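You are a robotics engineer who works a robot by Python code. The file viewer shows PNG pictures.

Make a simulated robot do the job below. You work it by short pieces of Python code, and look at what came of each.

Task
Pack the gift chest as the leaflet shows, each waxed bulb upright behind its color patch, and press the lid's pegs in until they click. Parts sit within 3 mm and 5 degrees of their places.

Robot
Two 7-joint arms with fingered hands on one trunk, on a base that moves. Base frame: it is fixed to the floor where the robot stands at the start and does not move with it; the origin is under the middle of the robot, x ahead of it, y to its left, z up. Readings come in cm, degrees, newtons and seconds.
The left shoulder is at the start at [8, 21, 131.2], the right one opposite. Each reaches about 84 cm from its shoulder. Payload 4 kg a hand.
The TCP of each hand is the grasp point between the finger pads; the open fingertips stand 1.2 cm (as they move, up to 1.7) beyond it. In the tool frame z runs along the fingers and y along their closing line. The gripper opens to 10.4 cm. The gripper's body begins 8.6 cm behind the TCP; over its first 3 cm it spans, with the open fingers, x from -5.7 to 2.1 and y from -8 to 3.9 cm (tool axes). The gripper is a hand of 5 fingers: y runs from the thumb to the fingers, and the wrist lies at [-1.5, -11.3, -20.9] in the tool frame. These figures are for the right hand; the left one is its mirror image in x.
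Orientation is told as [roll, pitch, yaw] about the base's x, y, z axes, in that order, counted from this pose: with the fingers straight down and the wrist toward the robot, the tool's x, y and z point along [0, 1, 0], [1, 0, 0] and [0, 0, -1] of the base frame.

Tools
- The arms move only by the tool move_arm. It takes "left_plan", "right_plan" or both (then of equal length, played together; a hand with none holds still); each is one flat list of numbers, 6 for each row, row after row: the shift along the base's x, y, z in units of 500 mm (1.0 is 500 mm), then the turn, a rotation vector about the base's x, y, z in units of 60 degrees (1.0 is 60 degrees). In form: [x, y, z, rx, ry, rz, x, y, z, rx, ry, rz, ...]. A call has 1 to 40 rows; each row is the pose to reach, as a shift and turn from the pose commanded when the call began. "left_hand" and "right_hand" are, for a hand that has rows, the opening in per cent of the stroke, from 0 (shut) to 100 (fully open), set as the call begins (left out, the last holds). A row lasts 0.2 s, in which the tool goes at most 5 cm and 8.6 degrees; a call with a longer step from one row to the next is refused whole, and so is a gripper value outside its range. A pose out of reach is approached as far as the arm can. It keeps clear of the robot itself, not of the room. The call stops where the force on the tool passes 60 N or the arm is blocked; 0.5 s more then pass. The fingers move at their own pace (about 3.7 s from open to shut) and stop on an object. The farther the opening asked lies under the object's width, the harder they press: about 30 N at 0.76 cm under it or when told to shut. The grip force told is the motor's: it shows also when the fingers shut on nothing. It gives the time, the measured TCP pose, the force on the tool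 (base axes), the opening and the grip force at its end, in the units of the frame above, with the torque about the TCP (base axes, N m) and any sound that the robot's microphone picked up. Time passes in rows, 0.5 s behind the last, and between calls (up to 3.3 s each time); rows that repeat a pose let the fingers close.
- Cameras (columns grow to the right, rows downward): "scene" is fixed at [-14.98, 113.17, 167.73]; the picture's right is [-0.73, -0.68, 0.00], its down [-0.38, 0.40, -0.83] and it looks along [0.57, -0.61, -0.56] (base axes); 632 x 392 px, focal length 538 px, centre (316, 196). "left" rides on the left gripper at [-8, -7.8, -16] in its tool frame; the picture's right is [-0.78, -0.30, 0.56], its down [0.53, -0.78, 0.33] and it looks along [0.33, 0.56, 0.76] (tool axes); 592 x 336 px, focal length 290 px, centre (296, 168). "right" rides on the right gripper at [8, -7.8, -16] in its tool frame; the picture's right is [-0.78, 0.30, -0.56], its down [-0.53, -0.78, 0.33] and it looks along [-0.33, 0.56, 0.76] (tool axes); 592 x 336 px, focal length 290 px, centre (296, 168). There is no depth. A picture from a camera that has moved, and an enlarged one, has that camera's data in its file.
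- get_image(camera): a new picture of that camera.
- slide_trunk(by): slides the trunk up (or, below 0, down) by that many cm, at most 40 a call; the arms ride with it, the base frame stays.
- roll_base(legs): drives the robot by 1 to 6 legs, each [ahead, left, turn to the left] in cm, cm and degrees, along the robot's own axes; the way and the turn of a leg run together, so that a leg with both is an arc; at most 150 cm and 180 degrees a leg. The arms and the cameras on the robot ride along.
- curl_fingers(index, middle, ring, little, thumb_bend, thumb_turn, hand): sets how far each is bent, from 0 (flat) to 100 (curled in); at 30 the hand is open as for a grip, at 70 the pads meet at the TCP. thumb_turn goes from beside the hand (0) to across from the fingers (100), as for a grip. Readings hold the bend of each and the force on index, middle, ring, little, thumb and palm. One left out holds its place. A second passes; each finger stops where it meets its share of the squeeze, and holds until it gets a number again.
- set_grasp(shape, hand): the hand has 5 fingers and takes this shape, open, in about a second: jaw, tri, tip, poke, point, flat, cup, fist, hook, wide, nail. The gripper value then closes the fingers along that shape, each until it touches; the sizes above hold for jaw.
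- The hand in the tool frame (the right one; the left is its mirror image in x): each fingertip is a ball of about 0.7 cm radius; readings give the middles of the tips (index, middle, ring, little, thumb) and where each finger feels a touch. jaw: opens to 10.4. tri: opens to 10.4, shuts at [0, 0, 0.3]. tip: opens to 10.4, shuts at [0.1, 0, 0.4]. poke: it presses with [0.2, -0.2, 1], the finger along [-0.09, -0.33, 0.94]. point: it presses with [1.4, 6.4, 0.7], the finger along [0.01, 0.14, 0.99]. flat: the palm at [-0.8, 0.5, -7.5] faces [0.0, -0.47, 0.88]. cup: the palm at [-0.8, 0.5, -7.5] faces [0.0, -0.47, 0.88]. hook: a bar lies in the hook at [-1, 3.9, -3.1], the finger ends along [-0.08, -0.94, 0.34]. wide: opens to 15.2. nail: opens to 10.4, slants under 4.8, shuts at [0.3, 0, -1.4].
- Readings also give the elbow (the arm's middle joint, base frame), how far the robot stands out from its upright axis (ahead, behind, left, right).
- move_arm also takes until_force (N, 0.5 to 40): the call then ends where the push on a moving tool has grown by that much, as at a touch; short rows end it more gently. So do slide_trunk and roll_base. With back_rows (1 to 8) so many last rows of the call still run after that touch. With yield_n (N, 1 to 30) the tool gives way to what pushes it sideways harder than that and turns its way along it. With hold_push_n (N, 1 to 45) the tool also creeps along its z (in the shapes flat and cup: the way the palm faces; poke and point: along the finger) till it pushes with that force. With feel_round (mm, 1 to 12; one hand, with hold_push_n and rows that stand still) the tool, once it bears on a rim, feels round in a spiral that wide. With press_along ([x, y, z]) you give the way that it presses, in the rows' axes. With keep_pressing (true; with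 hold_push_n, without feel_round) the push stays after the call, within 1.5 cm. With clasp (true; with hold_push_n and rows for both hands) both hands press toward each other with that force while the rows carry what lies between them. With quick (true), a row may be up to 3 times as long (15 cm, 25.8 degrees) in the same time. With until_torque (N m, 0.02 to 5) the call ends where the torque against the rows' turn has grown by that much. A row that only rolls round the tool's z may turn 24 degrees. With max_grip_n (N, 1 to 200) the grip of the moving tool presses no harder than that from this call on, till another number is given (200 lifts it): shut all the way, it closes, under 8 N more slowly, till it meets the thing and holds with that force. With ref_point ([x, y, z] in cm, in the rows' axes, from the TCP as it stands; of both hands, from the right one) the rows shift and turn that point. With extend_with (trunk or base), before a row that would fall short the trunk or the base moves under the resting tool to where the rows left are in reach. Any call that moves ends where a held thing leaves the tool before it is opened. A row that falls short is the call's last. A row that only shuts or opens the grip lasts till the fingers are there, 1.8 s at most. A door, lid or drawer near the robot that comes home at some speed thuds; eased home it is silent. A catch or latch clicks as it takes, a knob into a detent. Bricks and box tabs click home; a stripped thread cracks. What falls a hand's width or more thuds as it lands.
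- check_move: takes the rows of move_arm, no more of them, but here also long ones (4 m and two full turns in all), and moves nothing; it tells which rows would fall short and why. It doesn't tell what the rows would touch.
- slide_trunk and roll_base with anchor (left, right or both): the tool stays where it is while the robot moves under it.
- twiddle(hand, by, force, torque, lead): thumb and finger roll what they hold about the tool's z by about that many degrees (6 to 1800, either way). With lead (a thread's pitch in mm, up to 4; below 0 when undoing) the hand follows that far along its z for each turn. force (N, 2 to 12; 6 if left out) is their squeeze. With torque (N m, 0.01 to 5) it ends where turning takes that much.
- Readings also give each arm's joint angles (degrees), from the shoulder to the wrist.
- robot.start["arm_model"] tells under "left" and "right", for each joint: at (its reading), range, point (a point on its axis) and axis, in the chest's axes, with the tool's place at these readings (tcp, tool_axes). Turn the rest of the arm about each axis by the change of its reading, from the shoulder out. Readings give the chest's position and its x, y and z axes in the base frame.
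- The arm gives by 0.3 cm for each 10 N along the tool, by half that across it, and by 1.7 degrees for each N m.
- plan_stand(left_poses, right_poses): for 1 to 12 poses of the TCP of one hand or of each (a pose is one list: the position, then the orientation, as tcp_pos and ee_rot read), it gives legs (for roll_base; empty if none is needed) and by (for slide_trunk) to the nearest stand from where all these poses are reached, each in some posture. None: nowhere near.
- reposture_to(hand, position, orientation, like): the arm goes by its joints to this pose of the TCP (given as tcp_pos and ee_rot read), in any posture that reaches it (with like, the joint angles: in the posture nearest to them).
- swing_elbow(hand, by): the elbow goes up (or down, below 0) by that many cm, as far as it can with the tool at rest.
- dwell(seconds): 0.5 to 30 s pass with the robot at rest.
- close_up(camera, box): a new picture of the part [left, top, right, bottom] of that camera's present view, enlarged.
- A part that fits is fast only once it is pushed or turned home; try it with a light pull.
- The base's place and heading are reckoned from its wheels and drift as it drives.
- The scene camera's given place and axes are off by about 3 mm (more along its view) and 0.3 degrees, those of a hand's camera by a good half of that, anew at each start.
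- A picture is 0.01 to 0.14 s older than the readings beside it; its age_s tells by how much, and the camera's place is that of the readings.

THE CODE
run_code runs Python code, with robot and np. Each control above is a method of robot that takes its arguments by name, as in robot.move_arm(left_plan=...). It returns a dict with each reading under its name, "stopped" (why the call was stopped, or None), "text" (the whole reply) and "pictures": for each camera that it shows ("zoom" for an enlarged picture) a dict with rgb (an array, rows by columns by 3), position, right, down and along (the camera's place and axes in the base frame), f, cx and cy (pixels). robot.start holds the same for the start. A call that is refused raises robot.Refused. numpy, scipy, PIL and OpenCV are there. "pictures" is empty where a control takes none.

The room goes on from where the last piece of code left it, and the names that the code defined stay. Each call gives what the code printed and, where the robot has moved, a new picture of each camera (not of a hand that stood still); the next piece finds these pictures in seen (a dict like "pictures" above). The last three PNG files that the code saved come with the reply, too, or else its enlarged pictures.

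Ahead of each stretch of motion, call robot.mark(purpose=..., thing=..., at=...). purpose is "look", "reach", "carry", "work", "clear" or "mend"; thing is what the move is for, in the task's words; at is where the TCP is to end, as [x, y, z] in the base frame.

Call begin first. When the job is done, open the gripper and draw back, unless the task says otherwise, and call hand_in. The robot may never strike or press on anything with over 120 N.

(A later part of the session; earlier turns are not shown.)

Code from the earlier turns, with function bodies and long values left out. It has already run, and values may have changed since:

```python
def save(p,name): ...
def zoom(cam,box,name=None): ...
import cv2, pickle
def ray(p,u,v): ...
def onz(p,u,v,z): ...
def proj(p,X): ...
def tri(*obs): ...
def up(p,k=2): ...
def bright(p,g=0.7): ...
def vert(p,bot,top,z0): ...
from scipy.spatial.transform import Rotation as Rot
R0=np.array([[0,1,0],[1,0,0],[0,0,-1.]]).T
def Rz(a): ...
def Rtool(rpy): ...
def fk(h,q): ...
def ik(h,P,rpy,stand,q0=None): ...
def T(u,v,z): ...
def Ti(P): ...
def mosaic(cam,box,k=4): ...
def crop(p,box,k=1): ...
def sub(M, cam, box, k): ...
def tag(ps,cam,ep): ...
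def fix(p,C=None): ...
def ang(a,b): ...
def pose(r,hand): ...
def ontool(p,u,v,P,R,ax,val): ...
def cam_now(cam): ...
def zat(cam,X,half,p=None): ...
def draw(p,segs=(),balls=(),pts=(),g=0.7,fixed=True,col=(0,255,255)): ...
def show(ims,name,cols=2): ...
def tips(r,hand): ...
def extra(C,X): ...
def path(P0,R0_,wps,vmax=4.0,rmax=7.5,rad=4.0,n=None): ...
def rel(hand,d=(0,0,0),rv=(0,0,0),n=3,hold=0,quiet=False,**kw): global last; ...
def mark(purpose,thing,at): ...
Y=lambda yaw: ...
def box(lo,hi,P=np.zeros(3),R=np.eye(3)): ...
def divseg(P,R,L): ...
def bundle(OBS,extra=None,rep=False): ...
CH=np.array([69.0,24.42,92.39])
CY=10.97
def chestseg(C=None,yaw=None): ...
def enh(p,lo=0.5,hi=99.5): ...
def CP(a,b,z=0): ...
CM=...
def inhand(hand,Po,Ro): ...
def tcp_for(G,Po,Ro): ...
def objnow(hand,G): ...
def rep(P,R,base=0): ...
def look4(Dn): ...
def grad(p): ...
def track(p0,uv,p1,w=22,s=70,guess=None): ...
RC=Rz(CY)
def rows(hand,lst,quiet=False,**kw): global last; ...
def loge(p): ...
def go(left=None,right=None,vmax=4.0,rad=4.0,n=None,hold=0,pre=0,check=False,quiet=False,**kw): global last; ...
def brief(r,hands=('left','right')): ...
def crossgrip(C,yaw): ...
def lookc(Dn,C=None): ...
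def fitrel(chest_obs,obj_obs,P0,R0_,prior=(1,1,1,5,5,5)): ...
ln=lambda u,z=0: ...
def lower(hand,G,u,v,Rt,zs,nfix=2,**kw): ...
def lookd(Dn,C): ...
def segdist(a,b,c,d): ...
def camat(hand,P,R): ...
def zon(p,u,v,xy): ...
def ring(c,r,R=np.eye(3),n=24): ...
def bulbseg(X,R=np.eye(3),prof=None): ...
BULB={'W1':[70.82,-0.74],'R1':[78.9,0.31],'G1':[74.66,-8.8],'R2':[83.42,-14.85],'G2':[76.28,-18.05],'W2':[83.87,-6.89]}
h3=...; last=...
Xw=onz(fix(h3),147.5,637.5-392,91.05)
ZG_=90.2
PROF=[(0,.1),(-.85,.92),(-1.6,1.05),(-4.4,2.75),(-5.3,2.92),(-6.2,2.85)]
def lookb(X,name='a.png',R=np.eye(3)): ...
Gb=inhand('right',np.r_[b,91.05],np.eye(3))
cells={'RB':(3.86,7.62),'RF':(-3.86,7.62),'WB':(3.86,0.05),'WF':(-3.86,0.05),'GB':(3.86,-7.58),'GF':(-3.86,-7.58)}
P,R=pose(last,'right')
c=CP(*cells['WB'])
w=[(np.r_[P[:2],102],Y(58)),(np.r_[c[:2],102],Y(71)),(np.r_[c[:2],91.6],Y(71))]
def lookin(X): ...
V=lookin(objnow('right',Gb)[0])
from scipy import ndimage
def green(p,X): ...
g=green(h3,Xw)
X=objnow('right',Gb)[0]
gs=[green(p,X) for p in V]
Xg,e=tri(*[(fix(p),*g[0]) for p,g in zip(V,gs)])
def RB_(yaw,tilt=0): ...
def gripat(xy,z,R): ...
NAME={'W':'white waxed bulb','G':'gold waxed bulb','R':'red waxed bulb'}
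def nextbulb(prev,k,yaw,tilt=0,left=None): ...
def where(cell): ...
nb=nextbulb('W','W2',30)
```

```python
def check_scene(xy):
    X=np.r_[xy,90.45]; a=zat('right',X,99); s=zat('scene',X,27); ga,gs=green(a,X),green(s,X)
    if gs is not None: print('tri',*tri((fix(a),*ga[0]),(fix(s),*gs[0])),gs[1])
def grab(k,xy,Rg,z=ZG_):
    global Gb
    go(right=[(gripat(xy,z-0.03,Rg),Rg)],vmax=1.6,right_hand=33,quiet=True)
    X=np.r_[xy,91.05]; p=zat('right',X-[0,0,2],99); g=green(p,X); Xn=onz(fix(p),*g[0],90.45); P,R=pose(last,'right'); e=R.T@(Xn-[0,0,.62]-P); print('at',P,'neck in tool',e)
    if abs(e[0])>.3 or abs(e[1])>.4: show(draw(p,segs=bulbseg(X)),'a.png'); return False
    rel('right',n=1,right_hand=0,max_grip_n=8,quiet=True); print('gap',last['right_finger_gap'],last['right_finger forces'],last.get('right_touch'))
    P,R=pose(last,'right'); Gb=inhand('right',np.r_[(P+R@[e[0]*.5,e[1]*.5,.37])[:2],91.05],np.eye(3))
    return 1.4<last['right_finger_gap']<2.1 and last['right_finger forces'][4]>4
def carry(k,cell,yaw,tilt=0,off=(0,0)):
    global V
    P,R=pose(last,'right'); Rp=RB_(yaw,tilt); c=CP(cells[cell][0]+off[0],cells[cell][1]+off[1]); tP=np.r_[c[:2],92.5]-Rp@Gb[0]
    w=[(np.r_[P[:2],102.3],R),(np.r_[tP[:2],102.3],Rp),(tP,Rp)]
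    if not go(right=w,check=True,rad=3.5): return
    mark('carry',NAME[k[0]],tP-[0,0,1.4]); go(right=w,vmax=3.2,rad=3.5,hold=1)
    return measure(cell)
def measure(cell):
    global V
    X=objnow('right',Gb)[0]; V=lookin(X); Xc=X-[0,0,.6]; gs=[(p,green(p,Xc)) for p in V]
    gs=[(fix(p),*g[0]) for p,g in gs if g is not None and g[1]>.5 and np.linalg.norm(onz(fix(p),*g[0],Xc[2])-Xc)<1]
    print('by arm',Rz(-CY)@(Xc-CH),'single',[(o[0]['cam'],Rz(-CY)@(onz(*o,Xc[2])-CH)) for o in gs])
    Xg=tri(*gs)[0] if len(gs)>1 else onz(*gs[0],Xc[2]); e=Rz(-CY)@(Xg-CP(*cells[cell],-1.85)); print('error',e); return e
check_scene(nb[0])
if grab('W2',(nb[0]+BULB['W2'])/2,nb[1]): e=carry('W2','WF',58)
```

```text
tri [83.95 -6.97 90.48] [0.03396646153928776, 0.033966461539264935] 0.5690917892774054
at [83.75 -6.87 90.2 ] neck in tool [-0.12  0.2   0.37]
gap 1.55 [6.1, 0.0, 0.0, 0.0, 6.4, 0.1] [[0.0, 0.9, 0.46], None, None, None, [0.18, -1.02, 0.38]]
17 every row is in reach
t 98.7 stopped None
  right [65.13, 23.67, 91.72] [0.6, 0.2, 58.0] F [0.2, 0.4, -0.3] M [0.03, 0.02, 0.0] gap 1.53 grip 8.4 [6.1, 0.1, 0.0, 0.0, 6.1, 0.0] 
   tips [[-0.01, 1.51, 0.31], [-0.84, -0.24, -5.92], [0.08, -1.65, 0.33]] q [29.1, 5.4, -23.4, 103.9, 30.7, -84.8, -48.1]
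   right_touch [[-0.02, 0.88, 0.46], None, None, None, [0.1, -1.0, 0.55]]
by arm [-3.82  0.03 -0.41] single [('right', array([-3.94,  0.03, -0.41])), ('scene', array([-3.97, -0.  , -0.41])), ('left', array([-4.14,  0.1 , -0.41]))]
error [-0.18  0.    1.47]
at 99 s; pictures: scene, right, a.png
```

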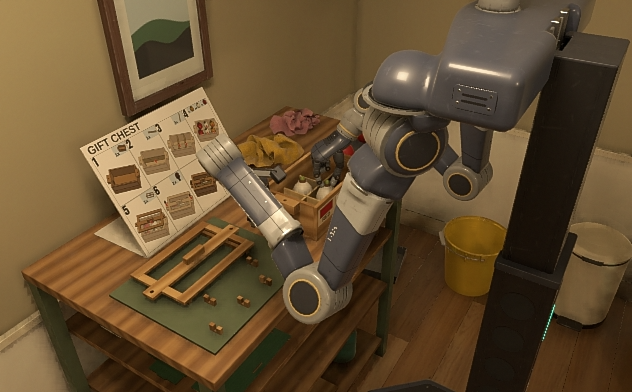

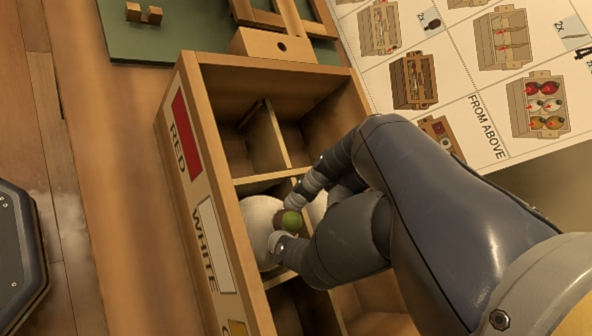

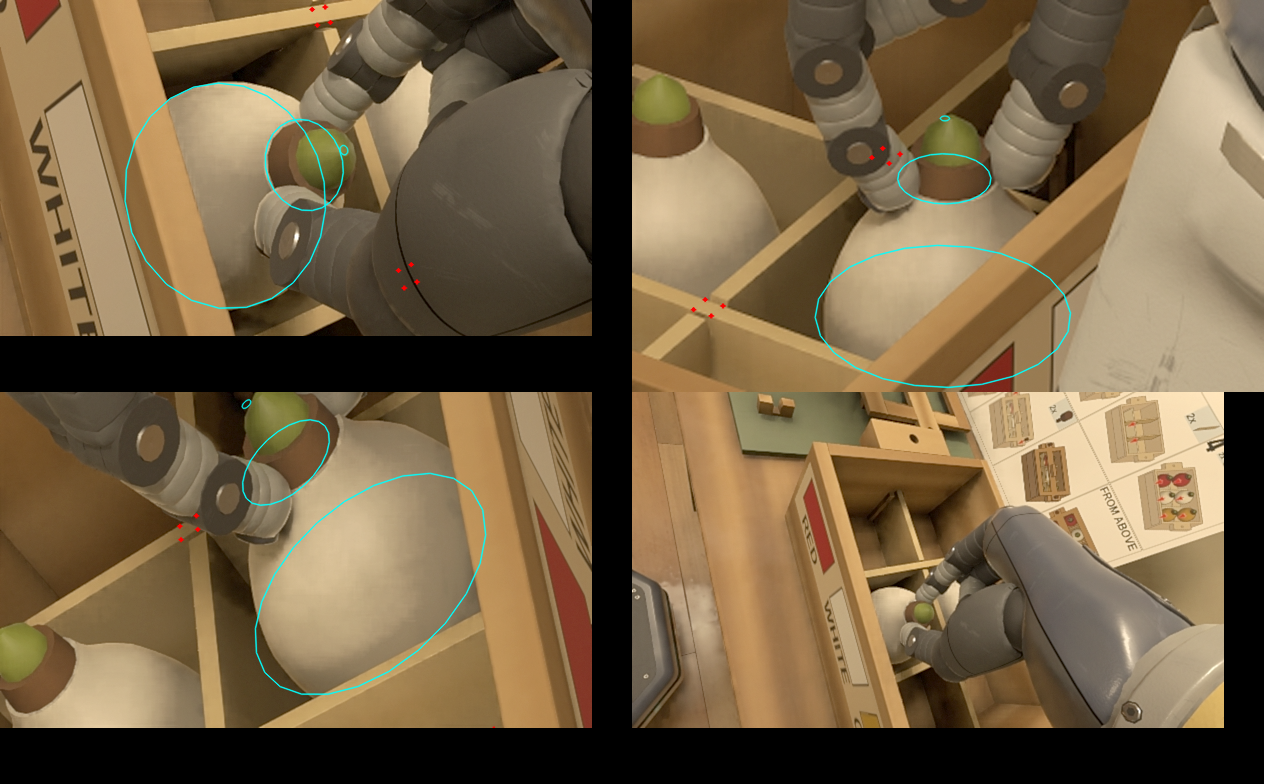

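```python
def setdown(cell,e):
    d=RC@[-e[0],-e[1],0]; h_=e[2]+0.12
    rows('right',[(d*k+[0,0,-h_*z],[0,0,0]) for k,z in ((.6,.25),(1,.52),(1,.76),(1,.92),(1,1))],until_force=2.5)
    return measure(cell)
e2=setdown('WF',[-0.13,0,1.47])
if np.hypot(*e2[:2])<.2 and e2[2]<.2:
    nb=nextbulb('W','G1',35,-10); where('WF'); check_scene(nb[0])
```

```text
t 100.5 stopped None
  right [65.16, 23.74, 90.16] [0.0, 0.2, 57.9] F [0.3, 0.8, 0.5] M [0.02, 0.01, -0.03] gap 1.53 grip 7.8 [6.5, 0.0, 0.0, 0.0, 6.5, 0.1] 
   tips [[-0.01, 1.51, 0.31], [-0.84, -0.24, -5.92], [0.08, -1.65, 0.33]] q [29.0, 4.2, -23.3, 102.0, 30.1, -82.1, -49.8]
   right_touch [[0.01, 0.97, 0.5], None, None, None, [0.11, -1.01, 0.38]]
by arm [-3.78  0.1  -1.97] single [('right', array([-3.85,  0.05, -1.97])), ('scene', array([-3.79, -0.15, -1.97])), ('left', array([-4.02, -0.11, -1.97]))]
error [-0.13  0.02  0.04]
13 every row is in reach
released 2.54 [0.0, 0.0, 0.1, 0.0, 0.0, 0.0]
t 105.7 stopped None
  right [74.74, -8.74, 93.61] [-9.8, 0.1, 35.2] F [0.2, 0.9, -0.9] M [0.02, -0.02, -0.02] gap 2.54 grip 0.1 [0.1, 0.1, 0.0, 0.1, 0.1, 0.0] 
   tips [[0.01, 2.07, 0.43], [-0.88, -0.39, -4.69], [-0.03, -2.14, 0.26]] q [53.6, 28.1, -6.7, 79.2, 34.9, -85.3, -70.4]
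G1 seen at [74.75 -8.86 90.45] was [74.66, -8.8] 0.6053988987558728
WF [('scene', array([-0.08, -0.01,  0.  ]), np.float64(0.58)), ('left', array([-0.17,  0.19,  0.  ]), np.float64(0.63))]
at 106 s; pictures: scene, right, a.png
```

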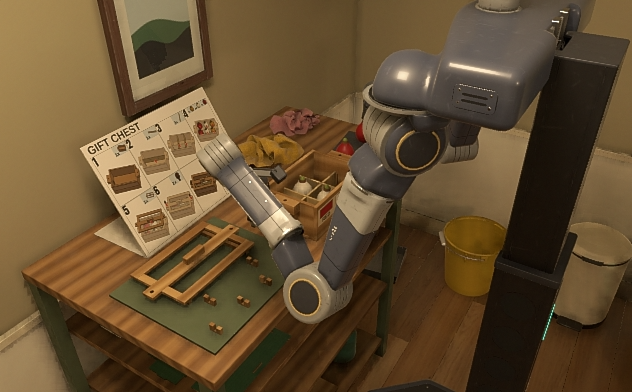

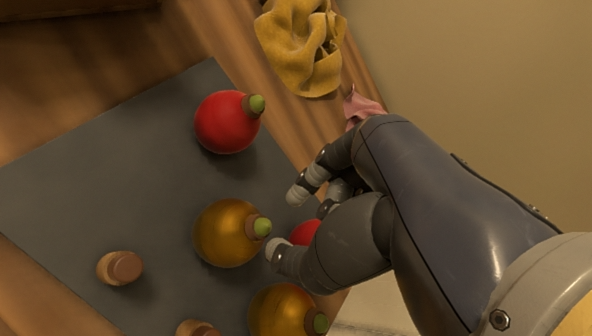

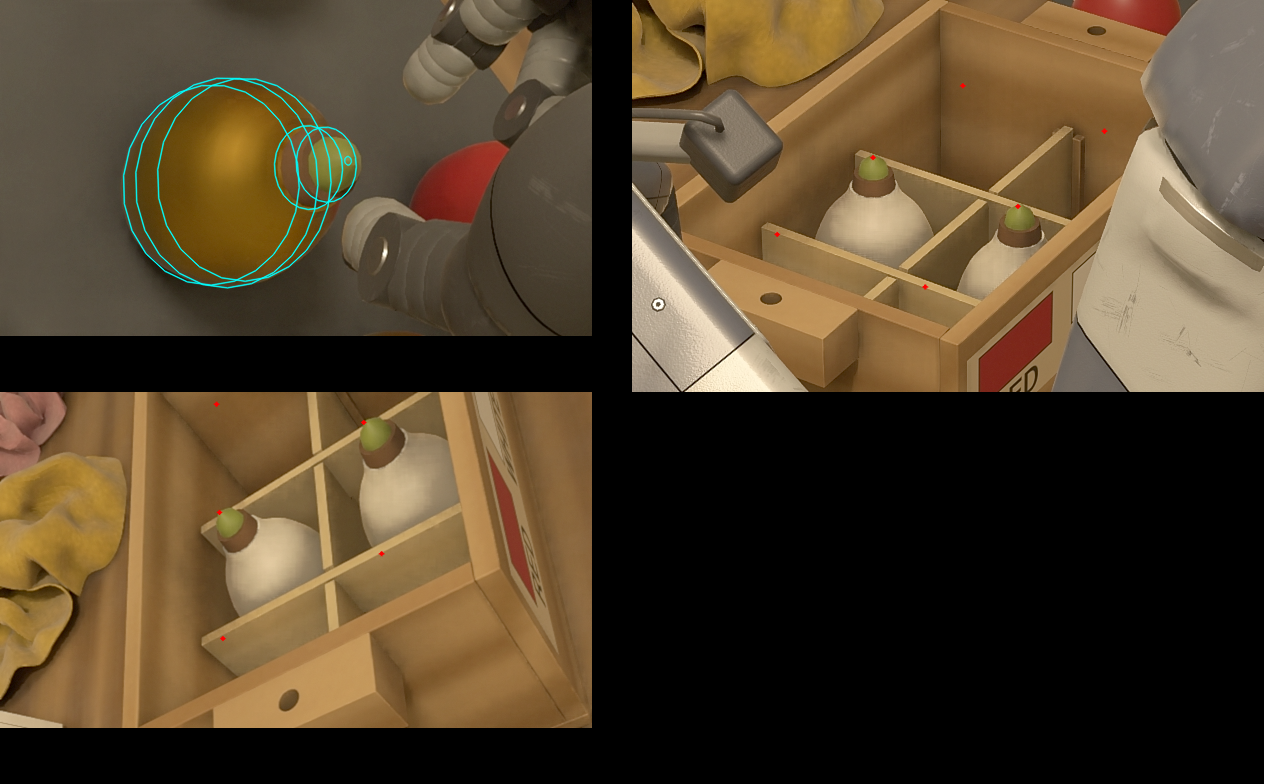

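```python
if grab('G1',nb[0],nb[1]): e=carry('G1','GB',56,-10,off=(0.08,0))
```

```text
at [74.76 -8.8  90.04] neck in tool [-0.11 -0.04  0.23]
gap 1.63 [6.8, 0.0, 0.0, 0.0, 6.4, 0.0] [[0.23, 0.87, 0.54], None, None, None, [-0.01, -1.14, 0.4]]
15 every row is in reach
t 112.5 stopped None
  right [74.1, 17.81, 91.53] [-9.9, -0.2, 56.0] F [0.2, 0.4, -1.0] M [-0.03, -0.03, 0.0] gap 1.63 grip 8.0 [6.0, 0.0, 0.1, 0.0, 6.1, 0.1] 
   tips [[0.12, 1.28, 0.35], [-0.81, -0.27, -5.81], [0.06, -1.78, 0.33]] q [31.4, 15.3, -21.0, 92.7, 30.5, -77.3, -56.5]
   right_touch [[0.21, 0.83, 0.3], None, None, None, [0.12, -1.06, 0.39]]
by arm [ 3.82 -7.56 -0.46] single [('right', array([ 3.68, -7.33, -0.46])), ('scene', array([ 3.51, -7.35, -0.46]))]
error [-0.33  0.27  1.46]
at 113 s; pictures: scene, right, a.png
```

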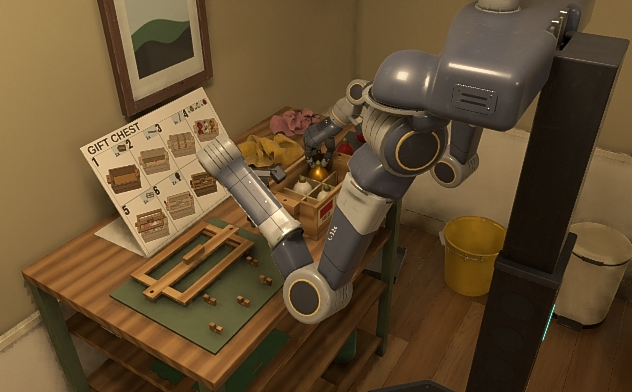

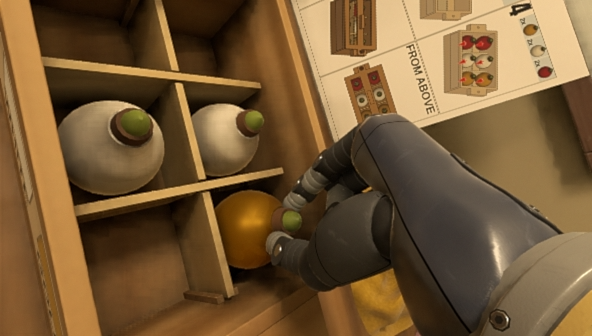

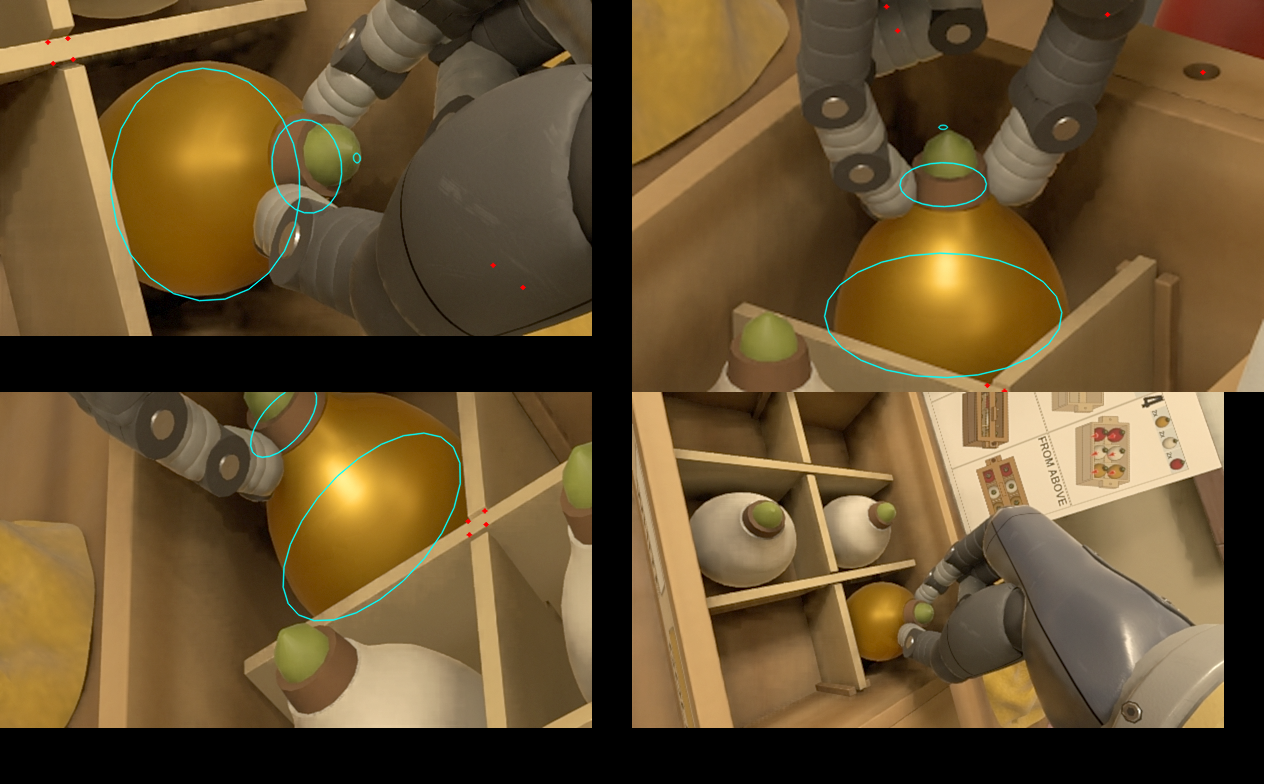

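```python
e2=setdown('GB',[-0.28,0.21,1.42])
```

```text
t 113.7 stopped None
  right [74.43, 17.71, 90.15] [-10.0, -0.3, 56.0] F [0.2, -0.2, 0.9] M [-0.01, 0.0, 0.02] gap 1.63 grip 7.9 [6.5, 0.0, 0.0, 0.0, 6.9, 0.0] 
   tips [[0.12, 1.28, 0.35], [-0.81, -0.27, -5.81], [0.06, -1.78, 0.33]] q [31.4, 15.0, -20.9, 90.1, 30.8, -74.9, -58.2]
   right_touch [[0.25, 0.78, 0.43], None, None, None, [0.12, -1.07, 0.33]]
by arm [ 4.12 -7.72 -1.84] single [('right', array([ 4.05, -7.63, -1.84])), ('scene', array([ 3.84, -7.61, -1.84])), ('left', array([ 3.82, -7.57, -1.84]))]
error [ 0.02 -0.03  0.03]
at 114 s; pictures: scene, right, a.png
```

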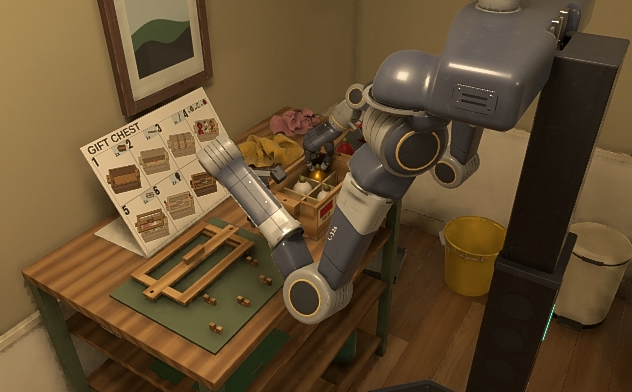

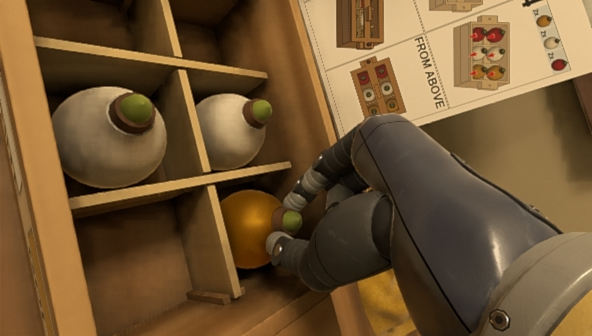

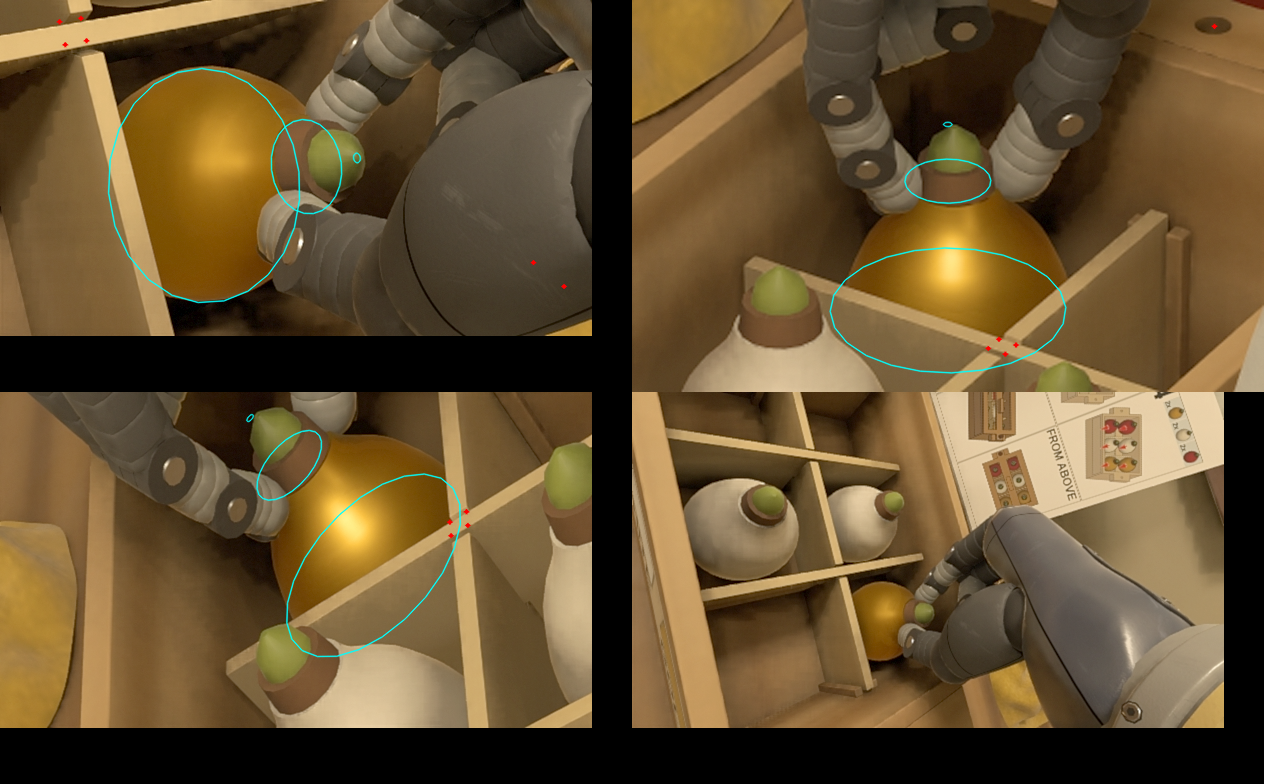

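```python
nb=nextbulb('G','G2',25,0); where('GB'); check_scene(nb[0])
```

```text
14 every row is in reach
released 2.58 [0.0, 0.0, 0.0, 0.0, 0.0, 0.0]
t 118.2 stopped None
  right [76.15, -18.04, 93.5] [0.4, -0.1, 25.2] F [0.0, 0.0, 0.1] M [0.01, -0.03, 0.0] gap 2.58 grip 0.2 [0.0, 0.1, 0.1, 0.1, 0.1, 0.1] 
   tips [[0.03, 1.99, 0.43], [-0.86, -0.44, -4.65], [0.02, -2.13, 0.25]] q [58.6, 45.2, -2.7, 52.2, 37.0, -84.4, -69.7]
G2 seen at [ 76.29 -17.97  90.45] was [76.28, -18.05] 0.619963674487536
GB [('scene', array([-0.14, -0.08,  0.  ]), np.float64(0.57)), ('left', array([-0.11, -0.25,  0.  ]), np.float64(0.62))]
at 118 s; pictures: scene, right, a.png
```

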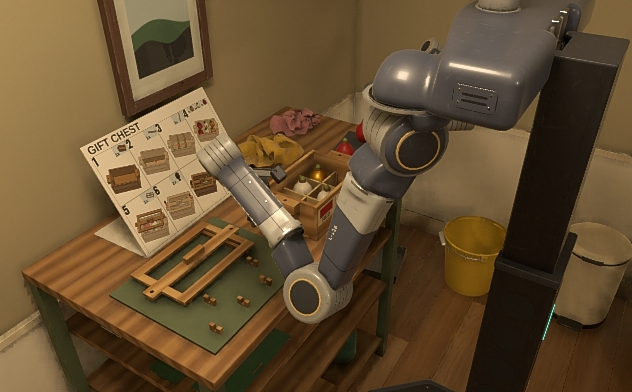

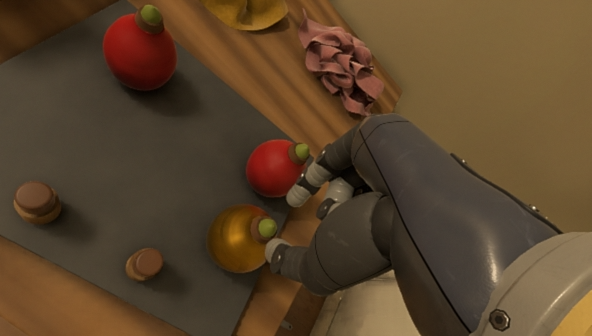

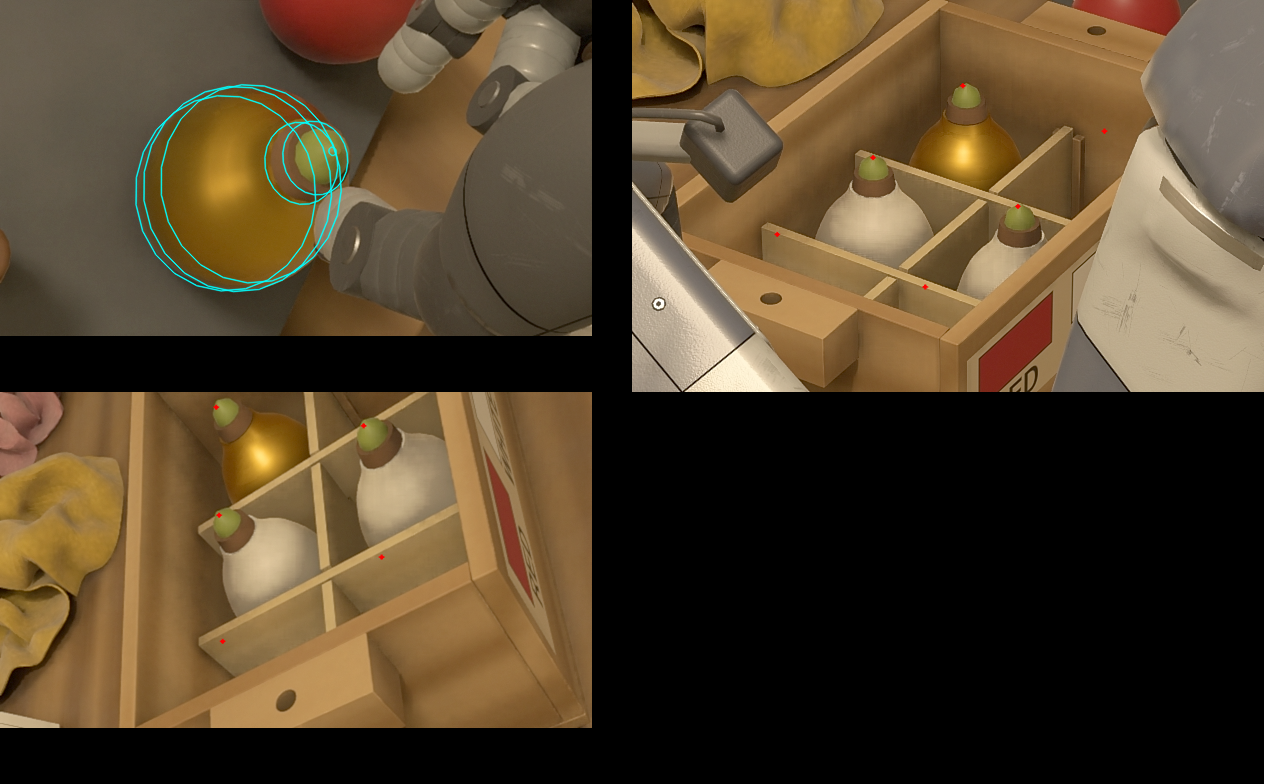

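```python
pg=up(zoom('right',[0,165,200,300]),1.5); pg['cam']='right'
if grab('G2',nb[0],nb[1]): e=carry('G2','GF',56,0,off=(0.13,0))
save(bright(pg),'b.png')
```

```text
at [ 76.37 -18.22  90.18] neck in tool [0.27 0.01 0.35]
gap 1.42 [7.0, 0.0, 0.0, 0.0, 7.2, 0.0] [[0.1, 0.74, 0.49], None, None, None, [0.03, -1.15, 0.46]]
17 every row is in reach
t 125.4 stopped None
  right [66.95, 16.29, 91.53] [0.1, -0.1, 56.0] F [-1.1, -0.3, -1.9] M [0.0, 0.01, -0.03] gap 1.3 grip 8.0 [6.5, 0.1, 0.0, 0.1, 6.7, 0.1] 
   tips [[0.08, 1.27, 0.31], [-0.85, -0.19, -5.87], [0.21, -1.67, 0.29]] q [36.5, 8.1, -17.1, 100.6, 35.2, -89.7, -58.2]
   right_touch [[0.14, 0.84, 0.59], None, None, None, [0.18, -1.04, 0.31]]
by arm [-3.65 -7.51 -0.59] single [('right', array([-3.78, -7.3 , -0.59])), ('scene', array([-3.83, -7.43, -0.59]))]
error [-0.02  0.28  1.36]
at 125 s; pictures: scene, right, a.png, b.png
```

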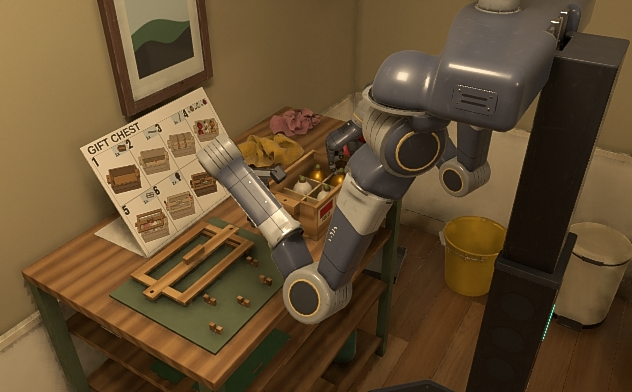

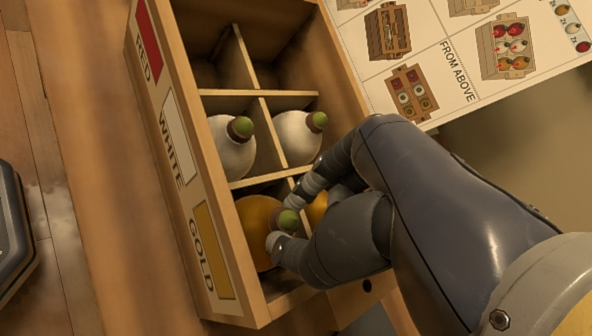

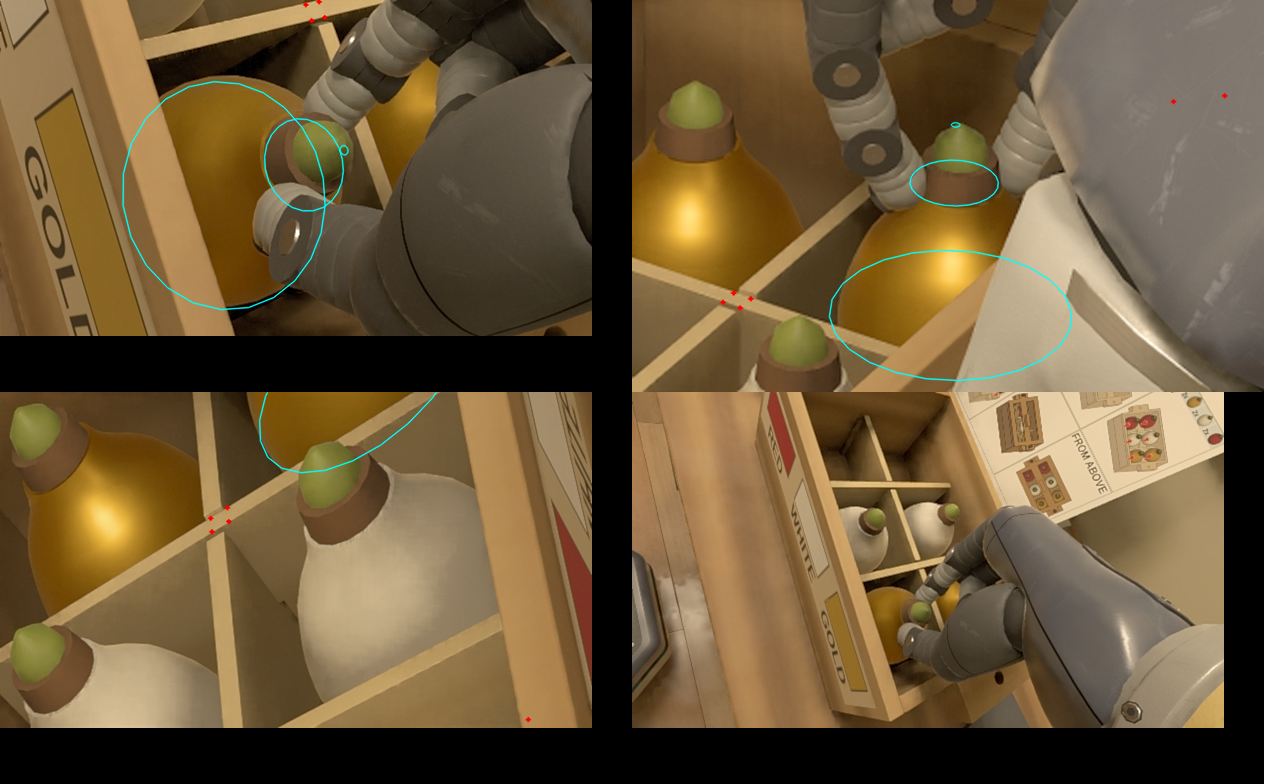

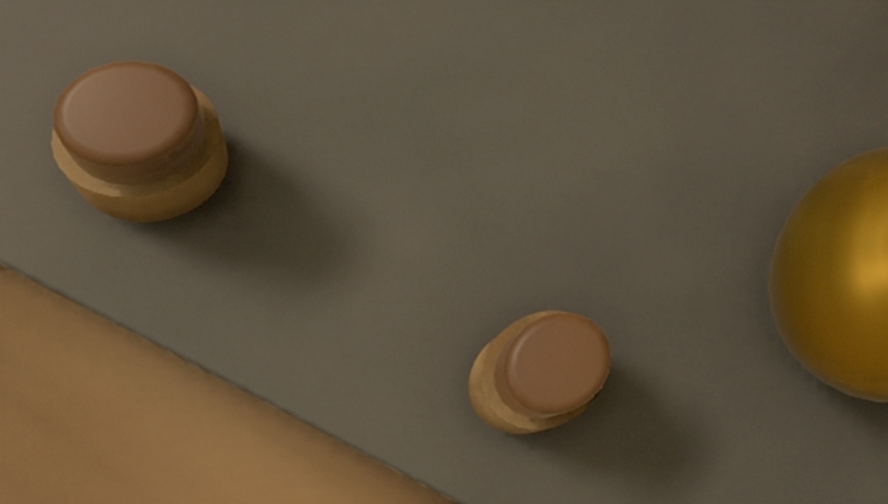

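```python
e2=setdown('GF',[0.0,0.22,1.34])
LID=np.array([72.97,61.42,84.68])
if np.hypot(*e2[:2])<.17 and e2[2]<.2:
    nb=nextbulb('G','R1',-15,8,left=[([70,60,96.5],Y(0)),(np.r_[LID[:2],90.5],Y(11.15))]); where('GF'); check_scene(nb[0])
```

```text
t 126.7 stopped None
  right [66.98, 16.22, 90.11] [0.0, -0.1, 56.0] F [-0.9, 1.0, 0.5] M [0.0, 0.0, 0.01] gap 1.25 grip 8.1 [7.1, 0.1, 0.0, 0.0, 7.9, 0.0] 
   tips [[-0.02, 1.28, 0.33], [-0.85, -0.19, -5.87], [0.08, -1.62, 0.33]] q [36.7, 7.4, -16.8, 98.6, 35.1, -87.7, -60.2]
   right_touch [[0.15, 0.82, 0.53], None, None, None, [0.09, -1.1, 0.38]]
by arm [-3.63 -7.58 -2.01] single [('right', array([-3.77, -7.62, -2.01])), ('scene', array([-3.64, -7.83, -2.01]))]
error [ 0.06 -0.03 -0.03]
14 every row is in reach
released 2.57 [0.0, 0.0, 0.0, 0.1, 0.0, 0.0]
t 131.4 stopped None
  left [72.84, 61.28, 90.73] [0.1, -0.3, 11.1] F [-0.2, -0.2, 0.4] M [0.02, -0.04, -0.02] gap 2.39 grip 0.0 [0.1, 0.1, 0.1, 0.0, 0.0, 0.0] 
   tips [[-0.93, 1.9, 0.38], [0.81, 1.96, 0.38], [0.01, -1.99, 0.26]] q [32.1, 27.4, -44.3, 81.4, 10.8, -64.5, 13.6]
  right [78.86, 0.26, 93.5] [7.8, 0.0, -14.9] F [-0.3, -0.4, -0.4] M [0.0, 0.0, 0.0] gap 2.57 grip 0.1 [0.1, 0.1, 0.1, 0.1, 0.0, 0.1] 
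   tips [[-0.03, 2.09, 0.38], [-0.93, -0.43, -4.76], [0.11, -2.23, 0.29]] q [37.3, 21.0, -8.4, 88.2, 11.2, -71.9, 0.4]
R1 seen at [78.95  0.26 90.45] was [78.9, 0.31] 0.6140433077371251
GF [('scene', array([ 0.1 , -0.13,  0.  ]), np.float64(0.57))]
tri [78.93  0.31 90.53] [0.020947419548888402, 0.020947419548899854] 0.589772812482617
at 131 s; pictures: scene, right, left, a.png
```

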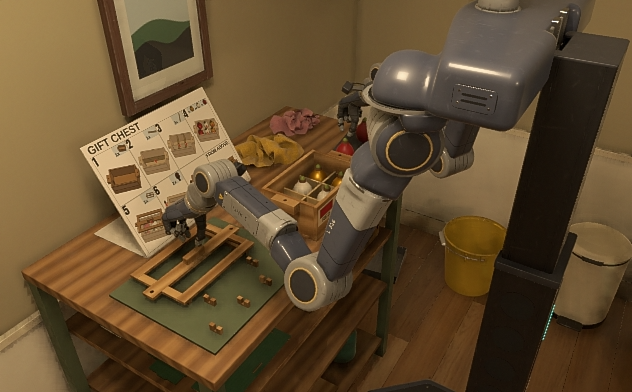

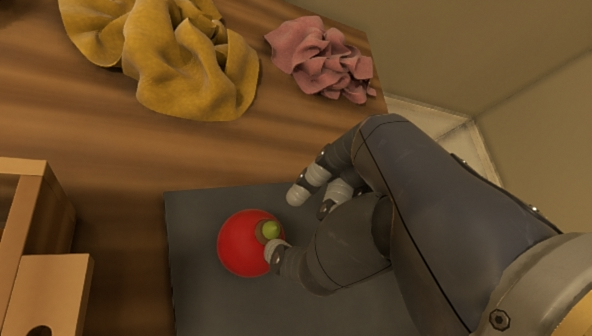

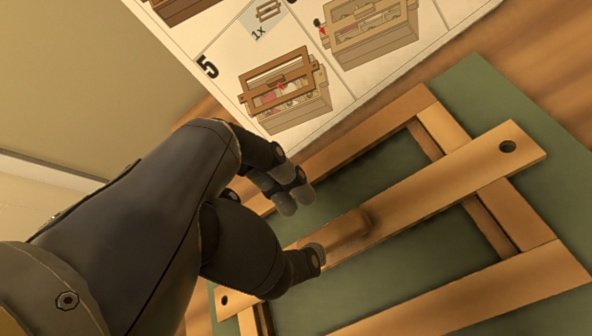

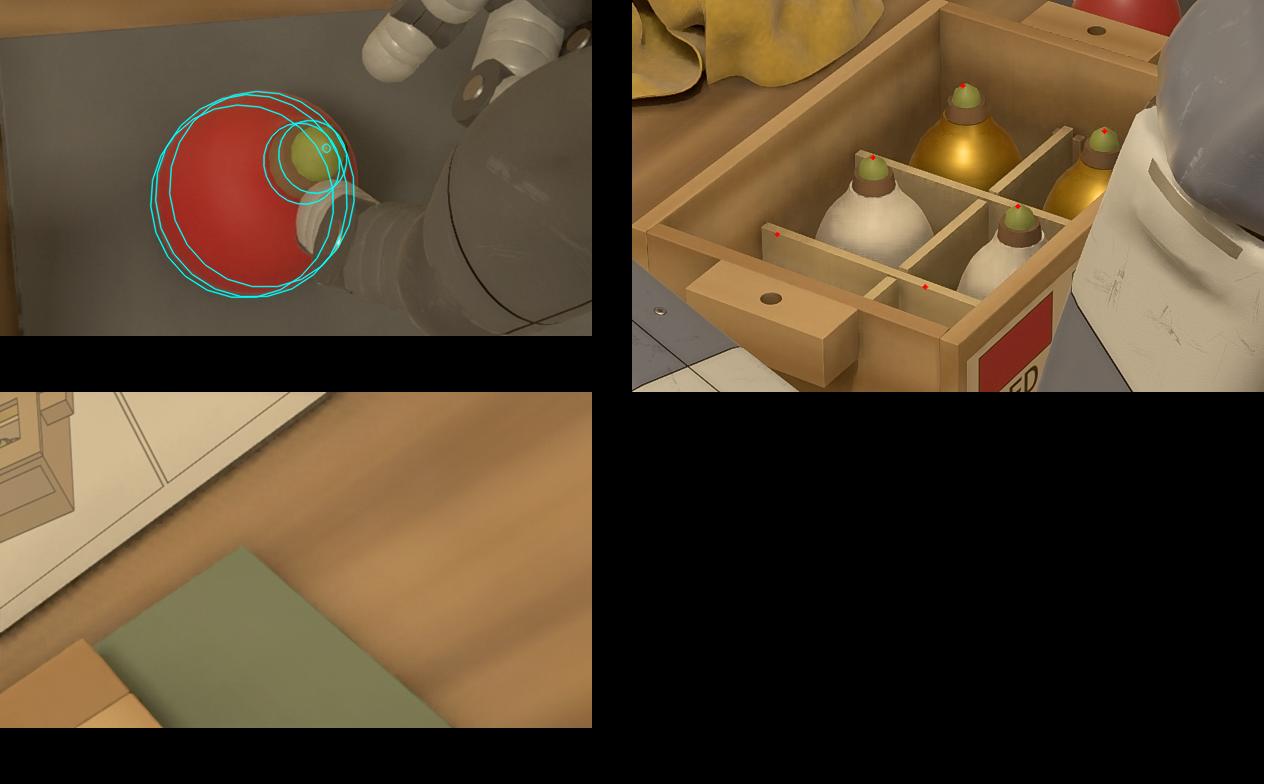

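```python
def grab(k,xy,Rg,z=ZG_):
    global Gb
    go(right=[(gripat(xy,z-0.03,Rg),Rg)],vmax=1.6,right_hand=33,quiet=True)
    X=np.r_[xy,91.05]; p=zat('right',X-[0,0,2],99); g=green(p,X); Xn=onz(fix(p),*g[0],90.45); P,R=pose(last,'right'); e=R.T@(Xn-[0,0,.62]-P); print('at',P,'neck in tool',e)
    if abs(e[0])>.33 or abs(e[1])>.4: show(draw(p,segs=bulbseg(X)),'a.png'); return False
    rel('right',n=1,right_hand=0,max_grip_n=8,quiet=True); print('gap',last['right_finger_gap'],last['right_finger forces'],last.get('right_touch'))
    P,R=pose(last,'right'); Gb=inhand('right',np.r_[(P+R@[0.1+e[0]*.5,-0.05+e[1]*.5,.37])[:2],91.05],np.eye(3))
    return 1.2<last['right_finger_gap']<2.1 and last['right_finger forces'][4]>4
if grab('R1',nb[0],nb[1]): e=carry('R1','RB',-38,8)
```

```text
at [79.   -0.01 90.23] neck in tool [ 0.21 -0.07  0.43]
gap 1.35 [7.3, 0.0, 0.0, 0.1, 7.4, 0.0] [[0.09, 0.77, 0.5], None, None, None, [0.07, -1.07, 0.45]]
16 every row is in reach
t 139.5 stopped None
  right [71.13, 32.55, 91.63] [7.7, 0.2, -38.1] F [-0.8, 0.0, -1.3] M [0.04, 0.02, -0.03] gap 1.25 grip 8.5 [7.2, 0.1, 0.1, 0.0, 7.4, 0.0] 
   tips [[0.08, 1.23, 0.38], [-0.81, -0.3, -5.9], [0.08, -1.72, 0.29]] q [-9.0, 22.4, -29.6, 85.2, -25.7, -94.8, 85.1]
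   right_touch [[0.12, 0.65, 0.43], None, None, None, [0.08, -1.13, 0.36]]
by arm [ 3.79  7.8  -0.52] single [('right', array([ 3.67,  7.75, -0.52]))]
error [-0.19  0.13  1.33]
at 140 s; pictures: scene, right, a.png
```

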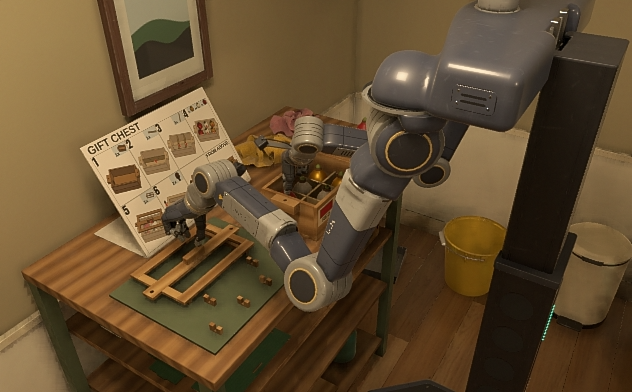

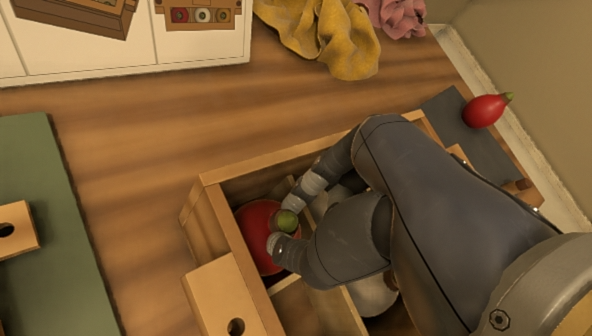

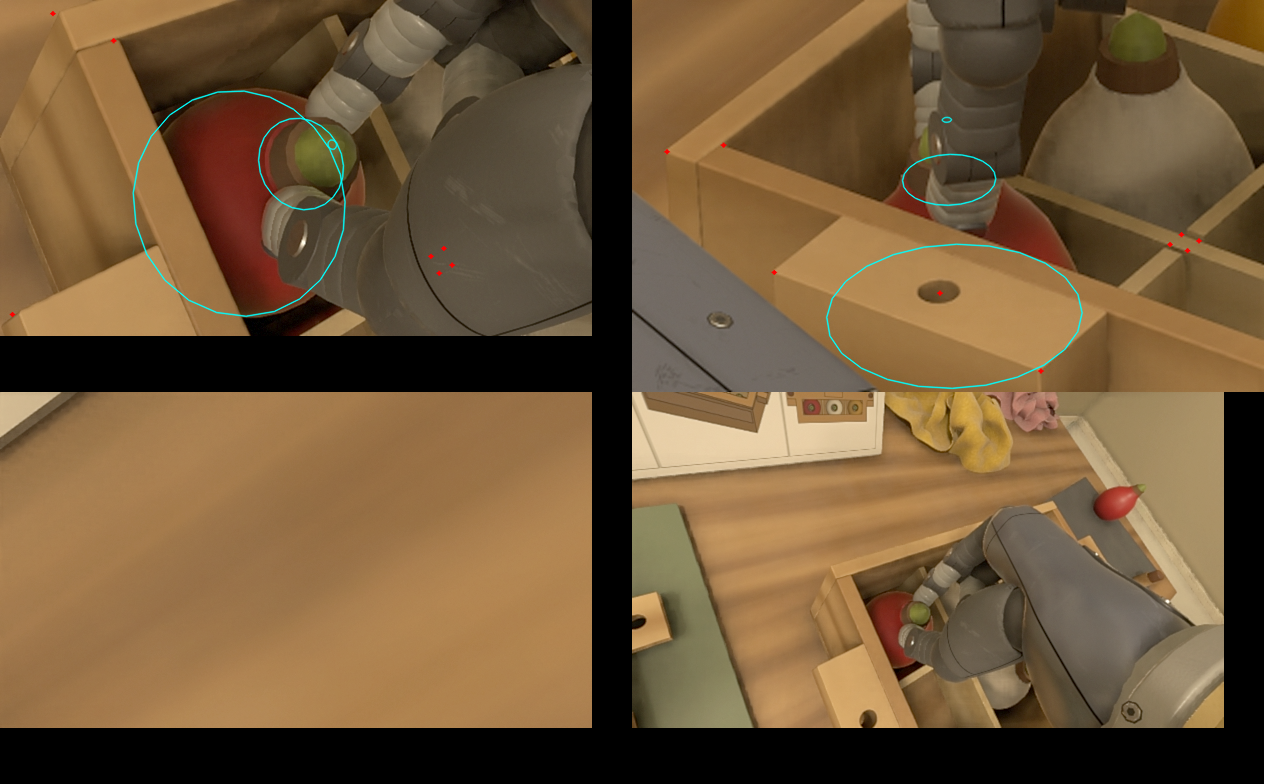

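```python
PROF=[(0,.1),(-.85,.92),(-1.6,1.05),(-4.4,2.75),(-5.3,2.92),(-6.2,2.85),(-3.5,2.4)]
M=mosaic('right',[148,84,444,336]); q=sub(M,'right',[148,84,444,336],1); X=objnow('right',Gb)[0]
show(draw(q,pts=[CP(*CM[k]) for k in CM],g=.55),'a.png')
```

```text
at 140 s; pictures: a.png
```

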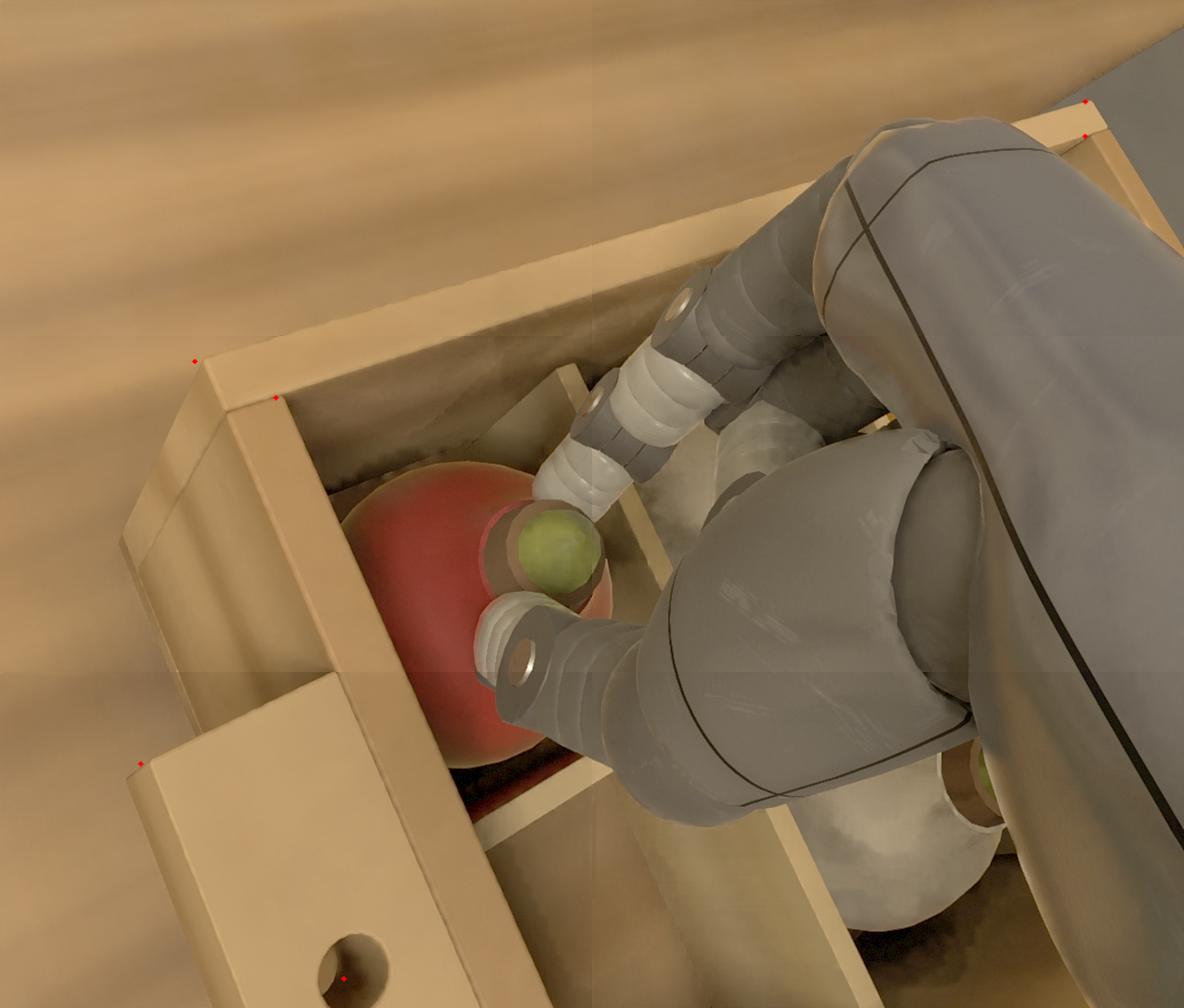

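```python
Cq,_,_=fitrel([(q,'topBL',203,359),(q,'inBL',283,395),(q,'earLB',149,761),(q,'holeL',353,974),(q,'topBR',1092,100),(q,'inBR',1091,135)],[],X,np.eye(3))
fq=fix(q,Cq); g=green(q,X-[0,0,.6]); Xg=onz(fq,*g[0],X[2]-.6); print(g,Rz(-CY)@(Xg-CP(*cells['RB'],-1.85)))
show(draw(crop(fq,[300,400,700,800],2),segs=bulbseg(Xg+[0,0,.6]),fixed=False,g=.55),'a.png')
```

```text
res [0.3 0.7 1.  1.3 0.8 0.4]
in chest frame [3.79 7.8  0.08] sd [1. 1. 1. 5. 5. 5.] cam [ 0.    0.    0.    0.    0.    0.    0.    0.    0.    0.    0.    0.
 -0.07  0.02 -0.01 -0.02 -0.15 -0.02]
(array([557.55, 551.44]), np.float64(0.6170763480317676)) [-0.16  0.28  1.33]
at 140 s; pictures: a.png
```

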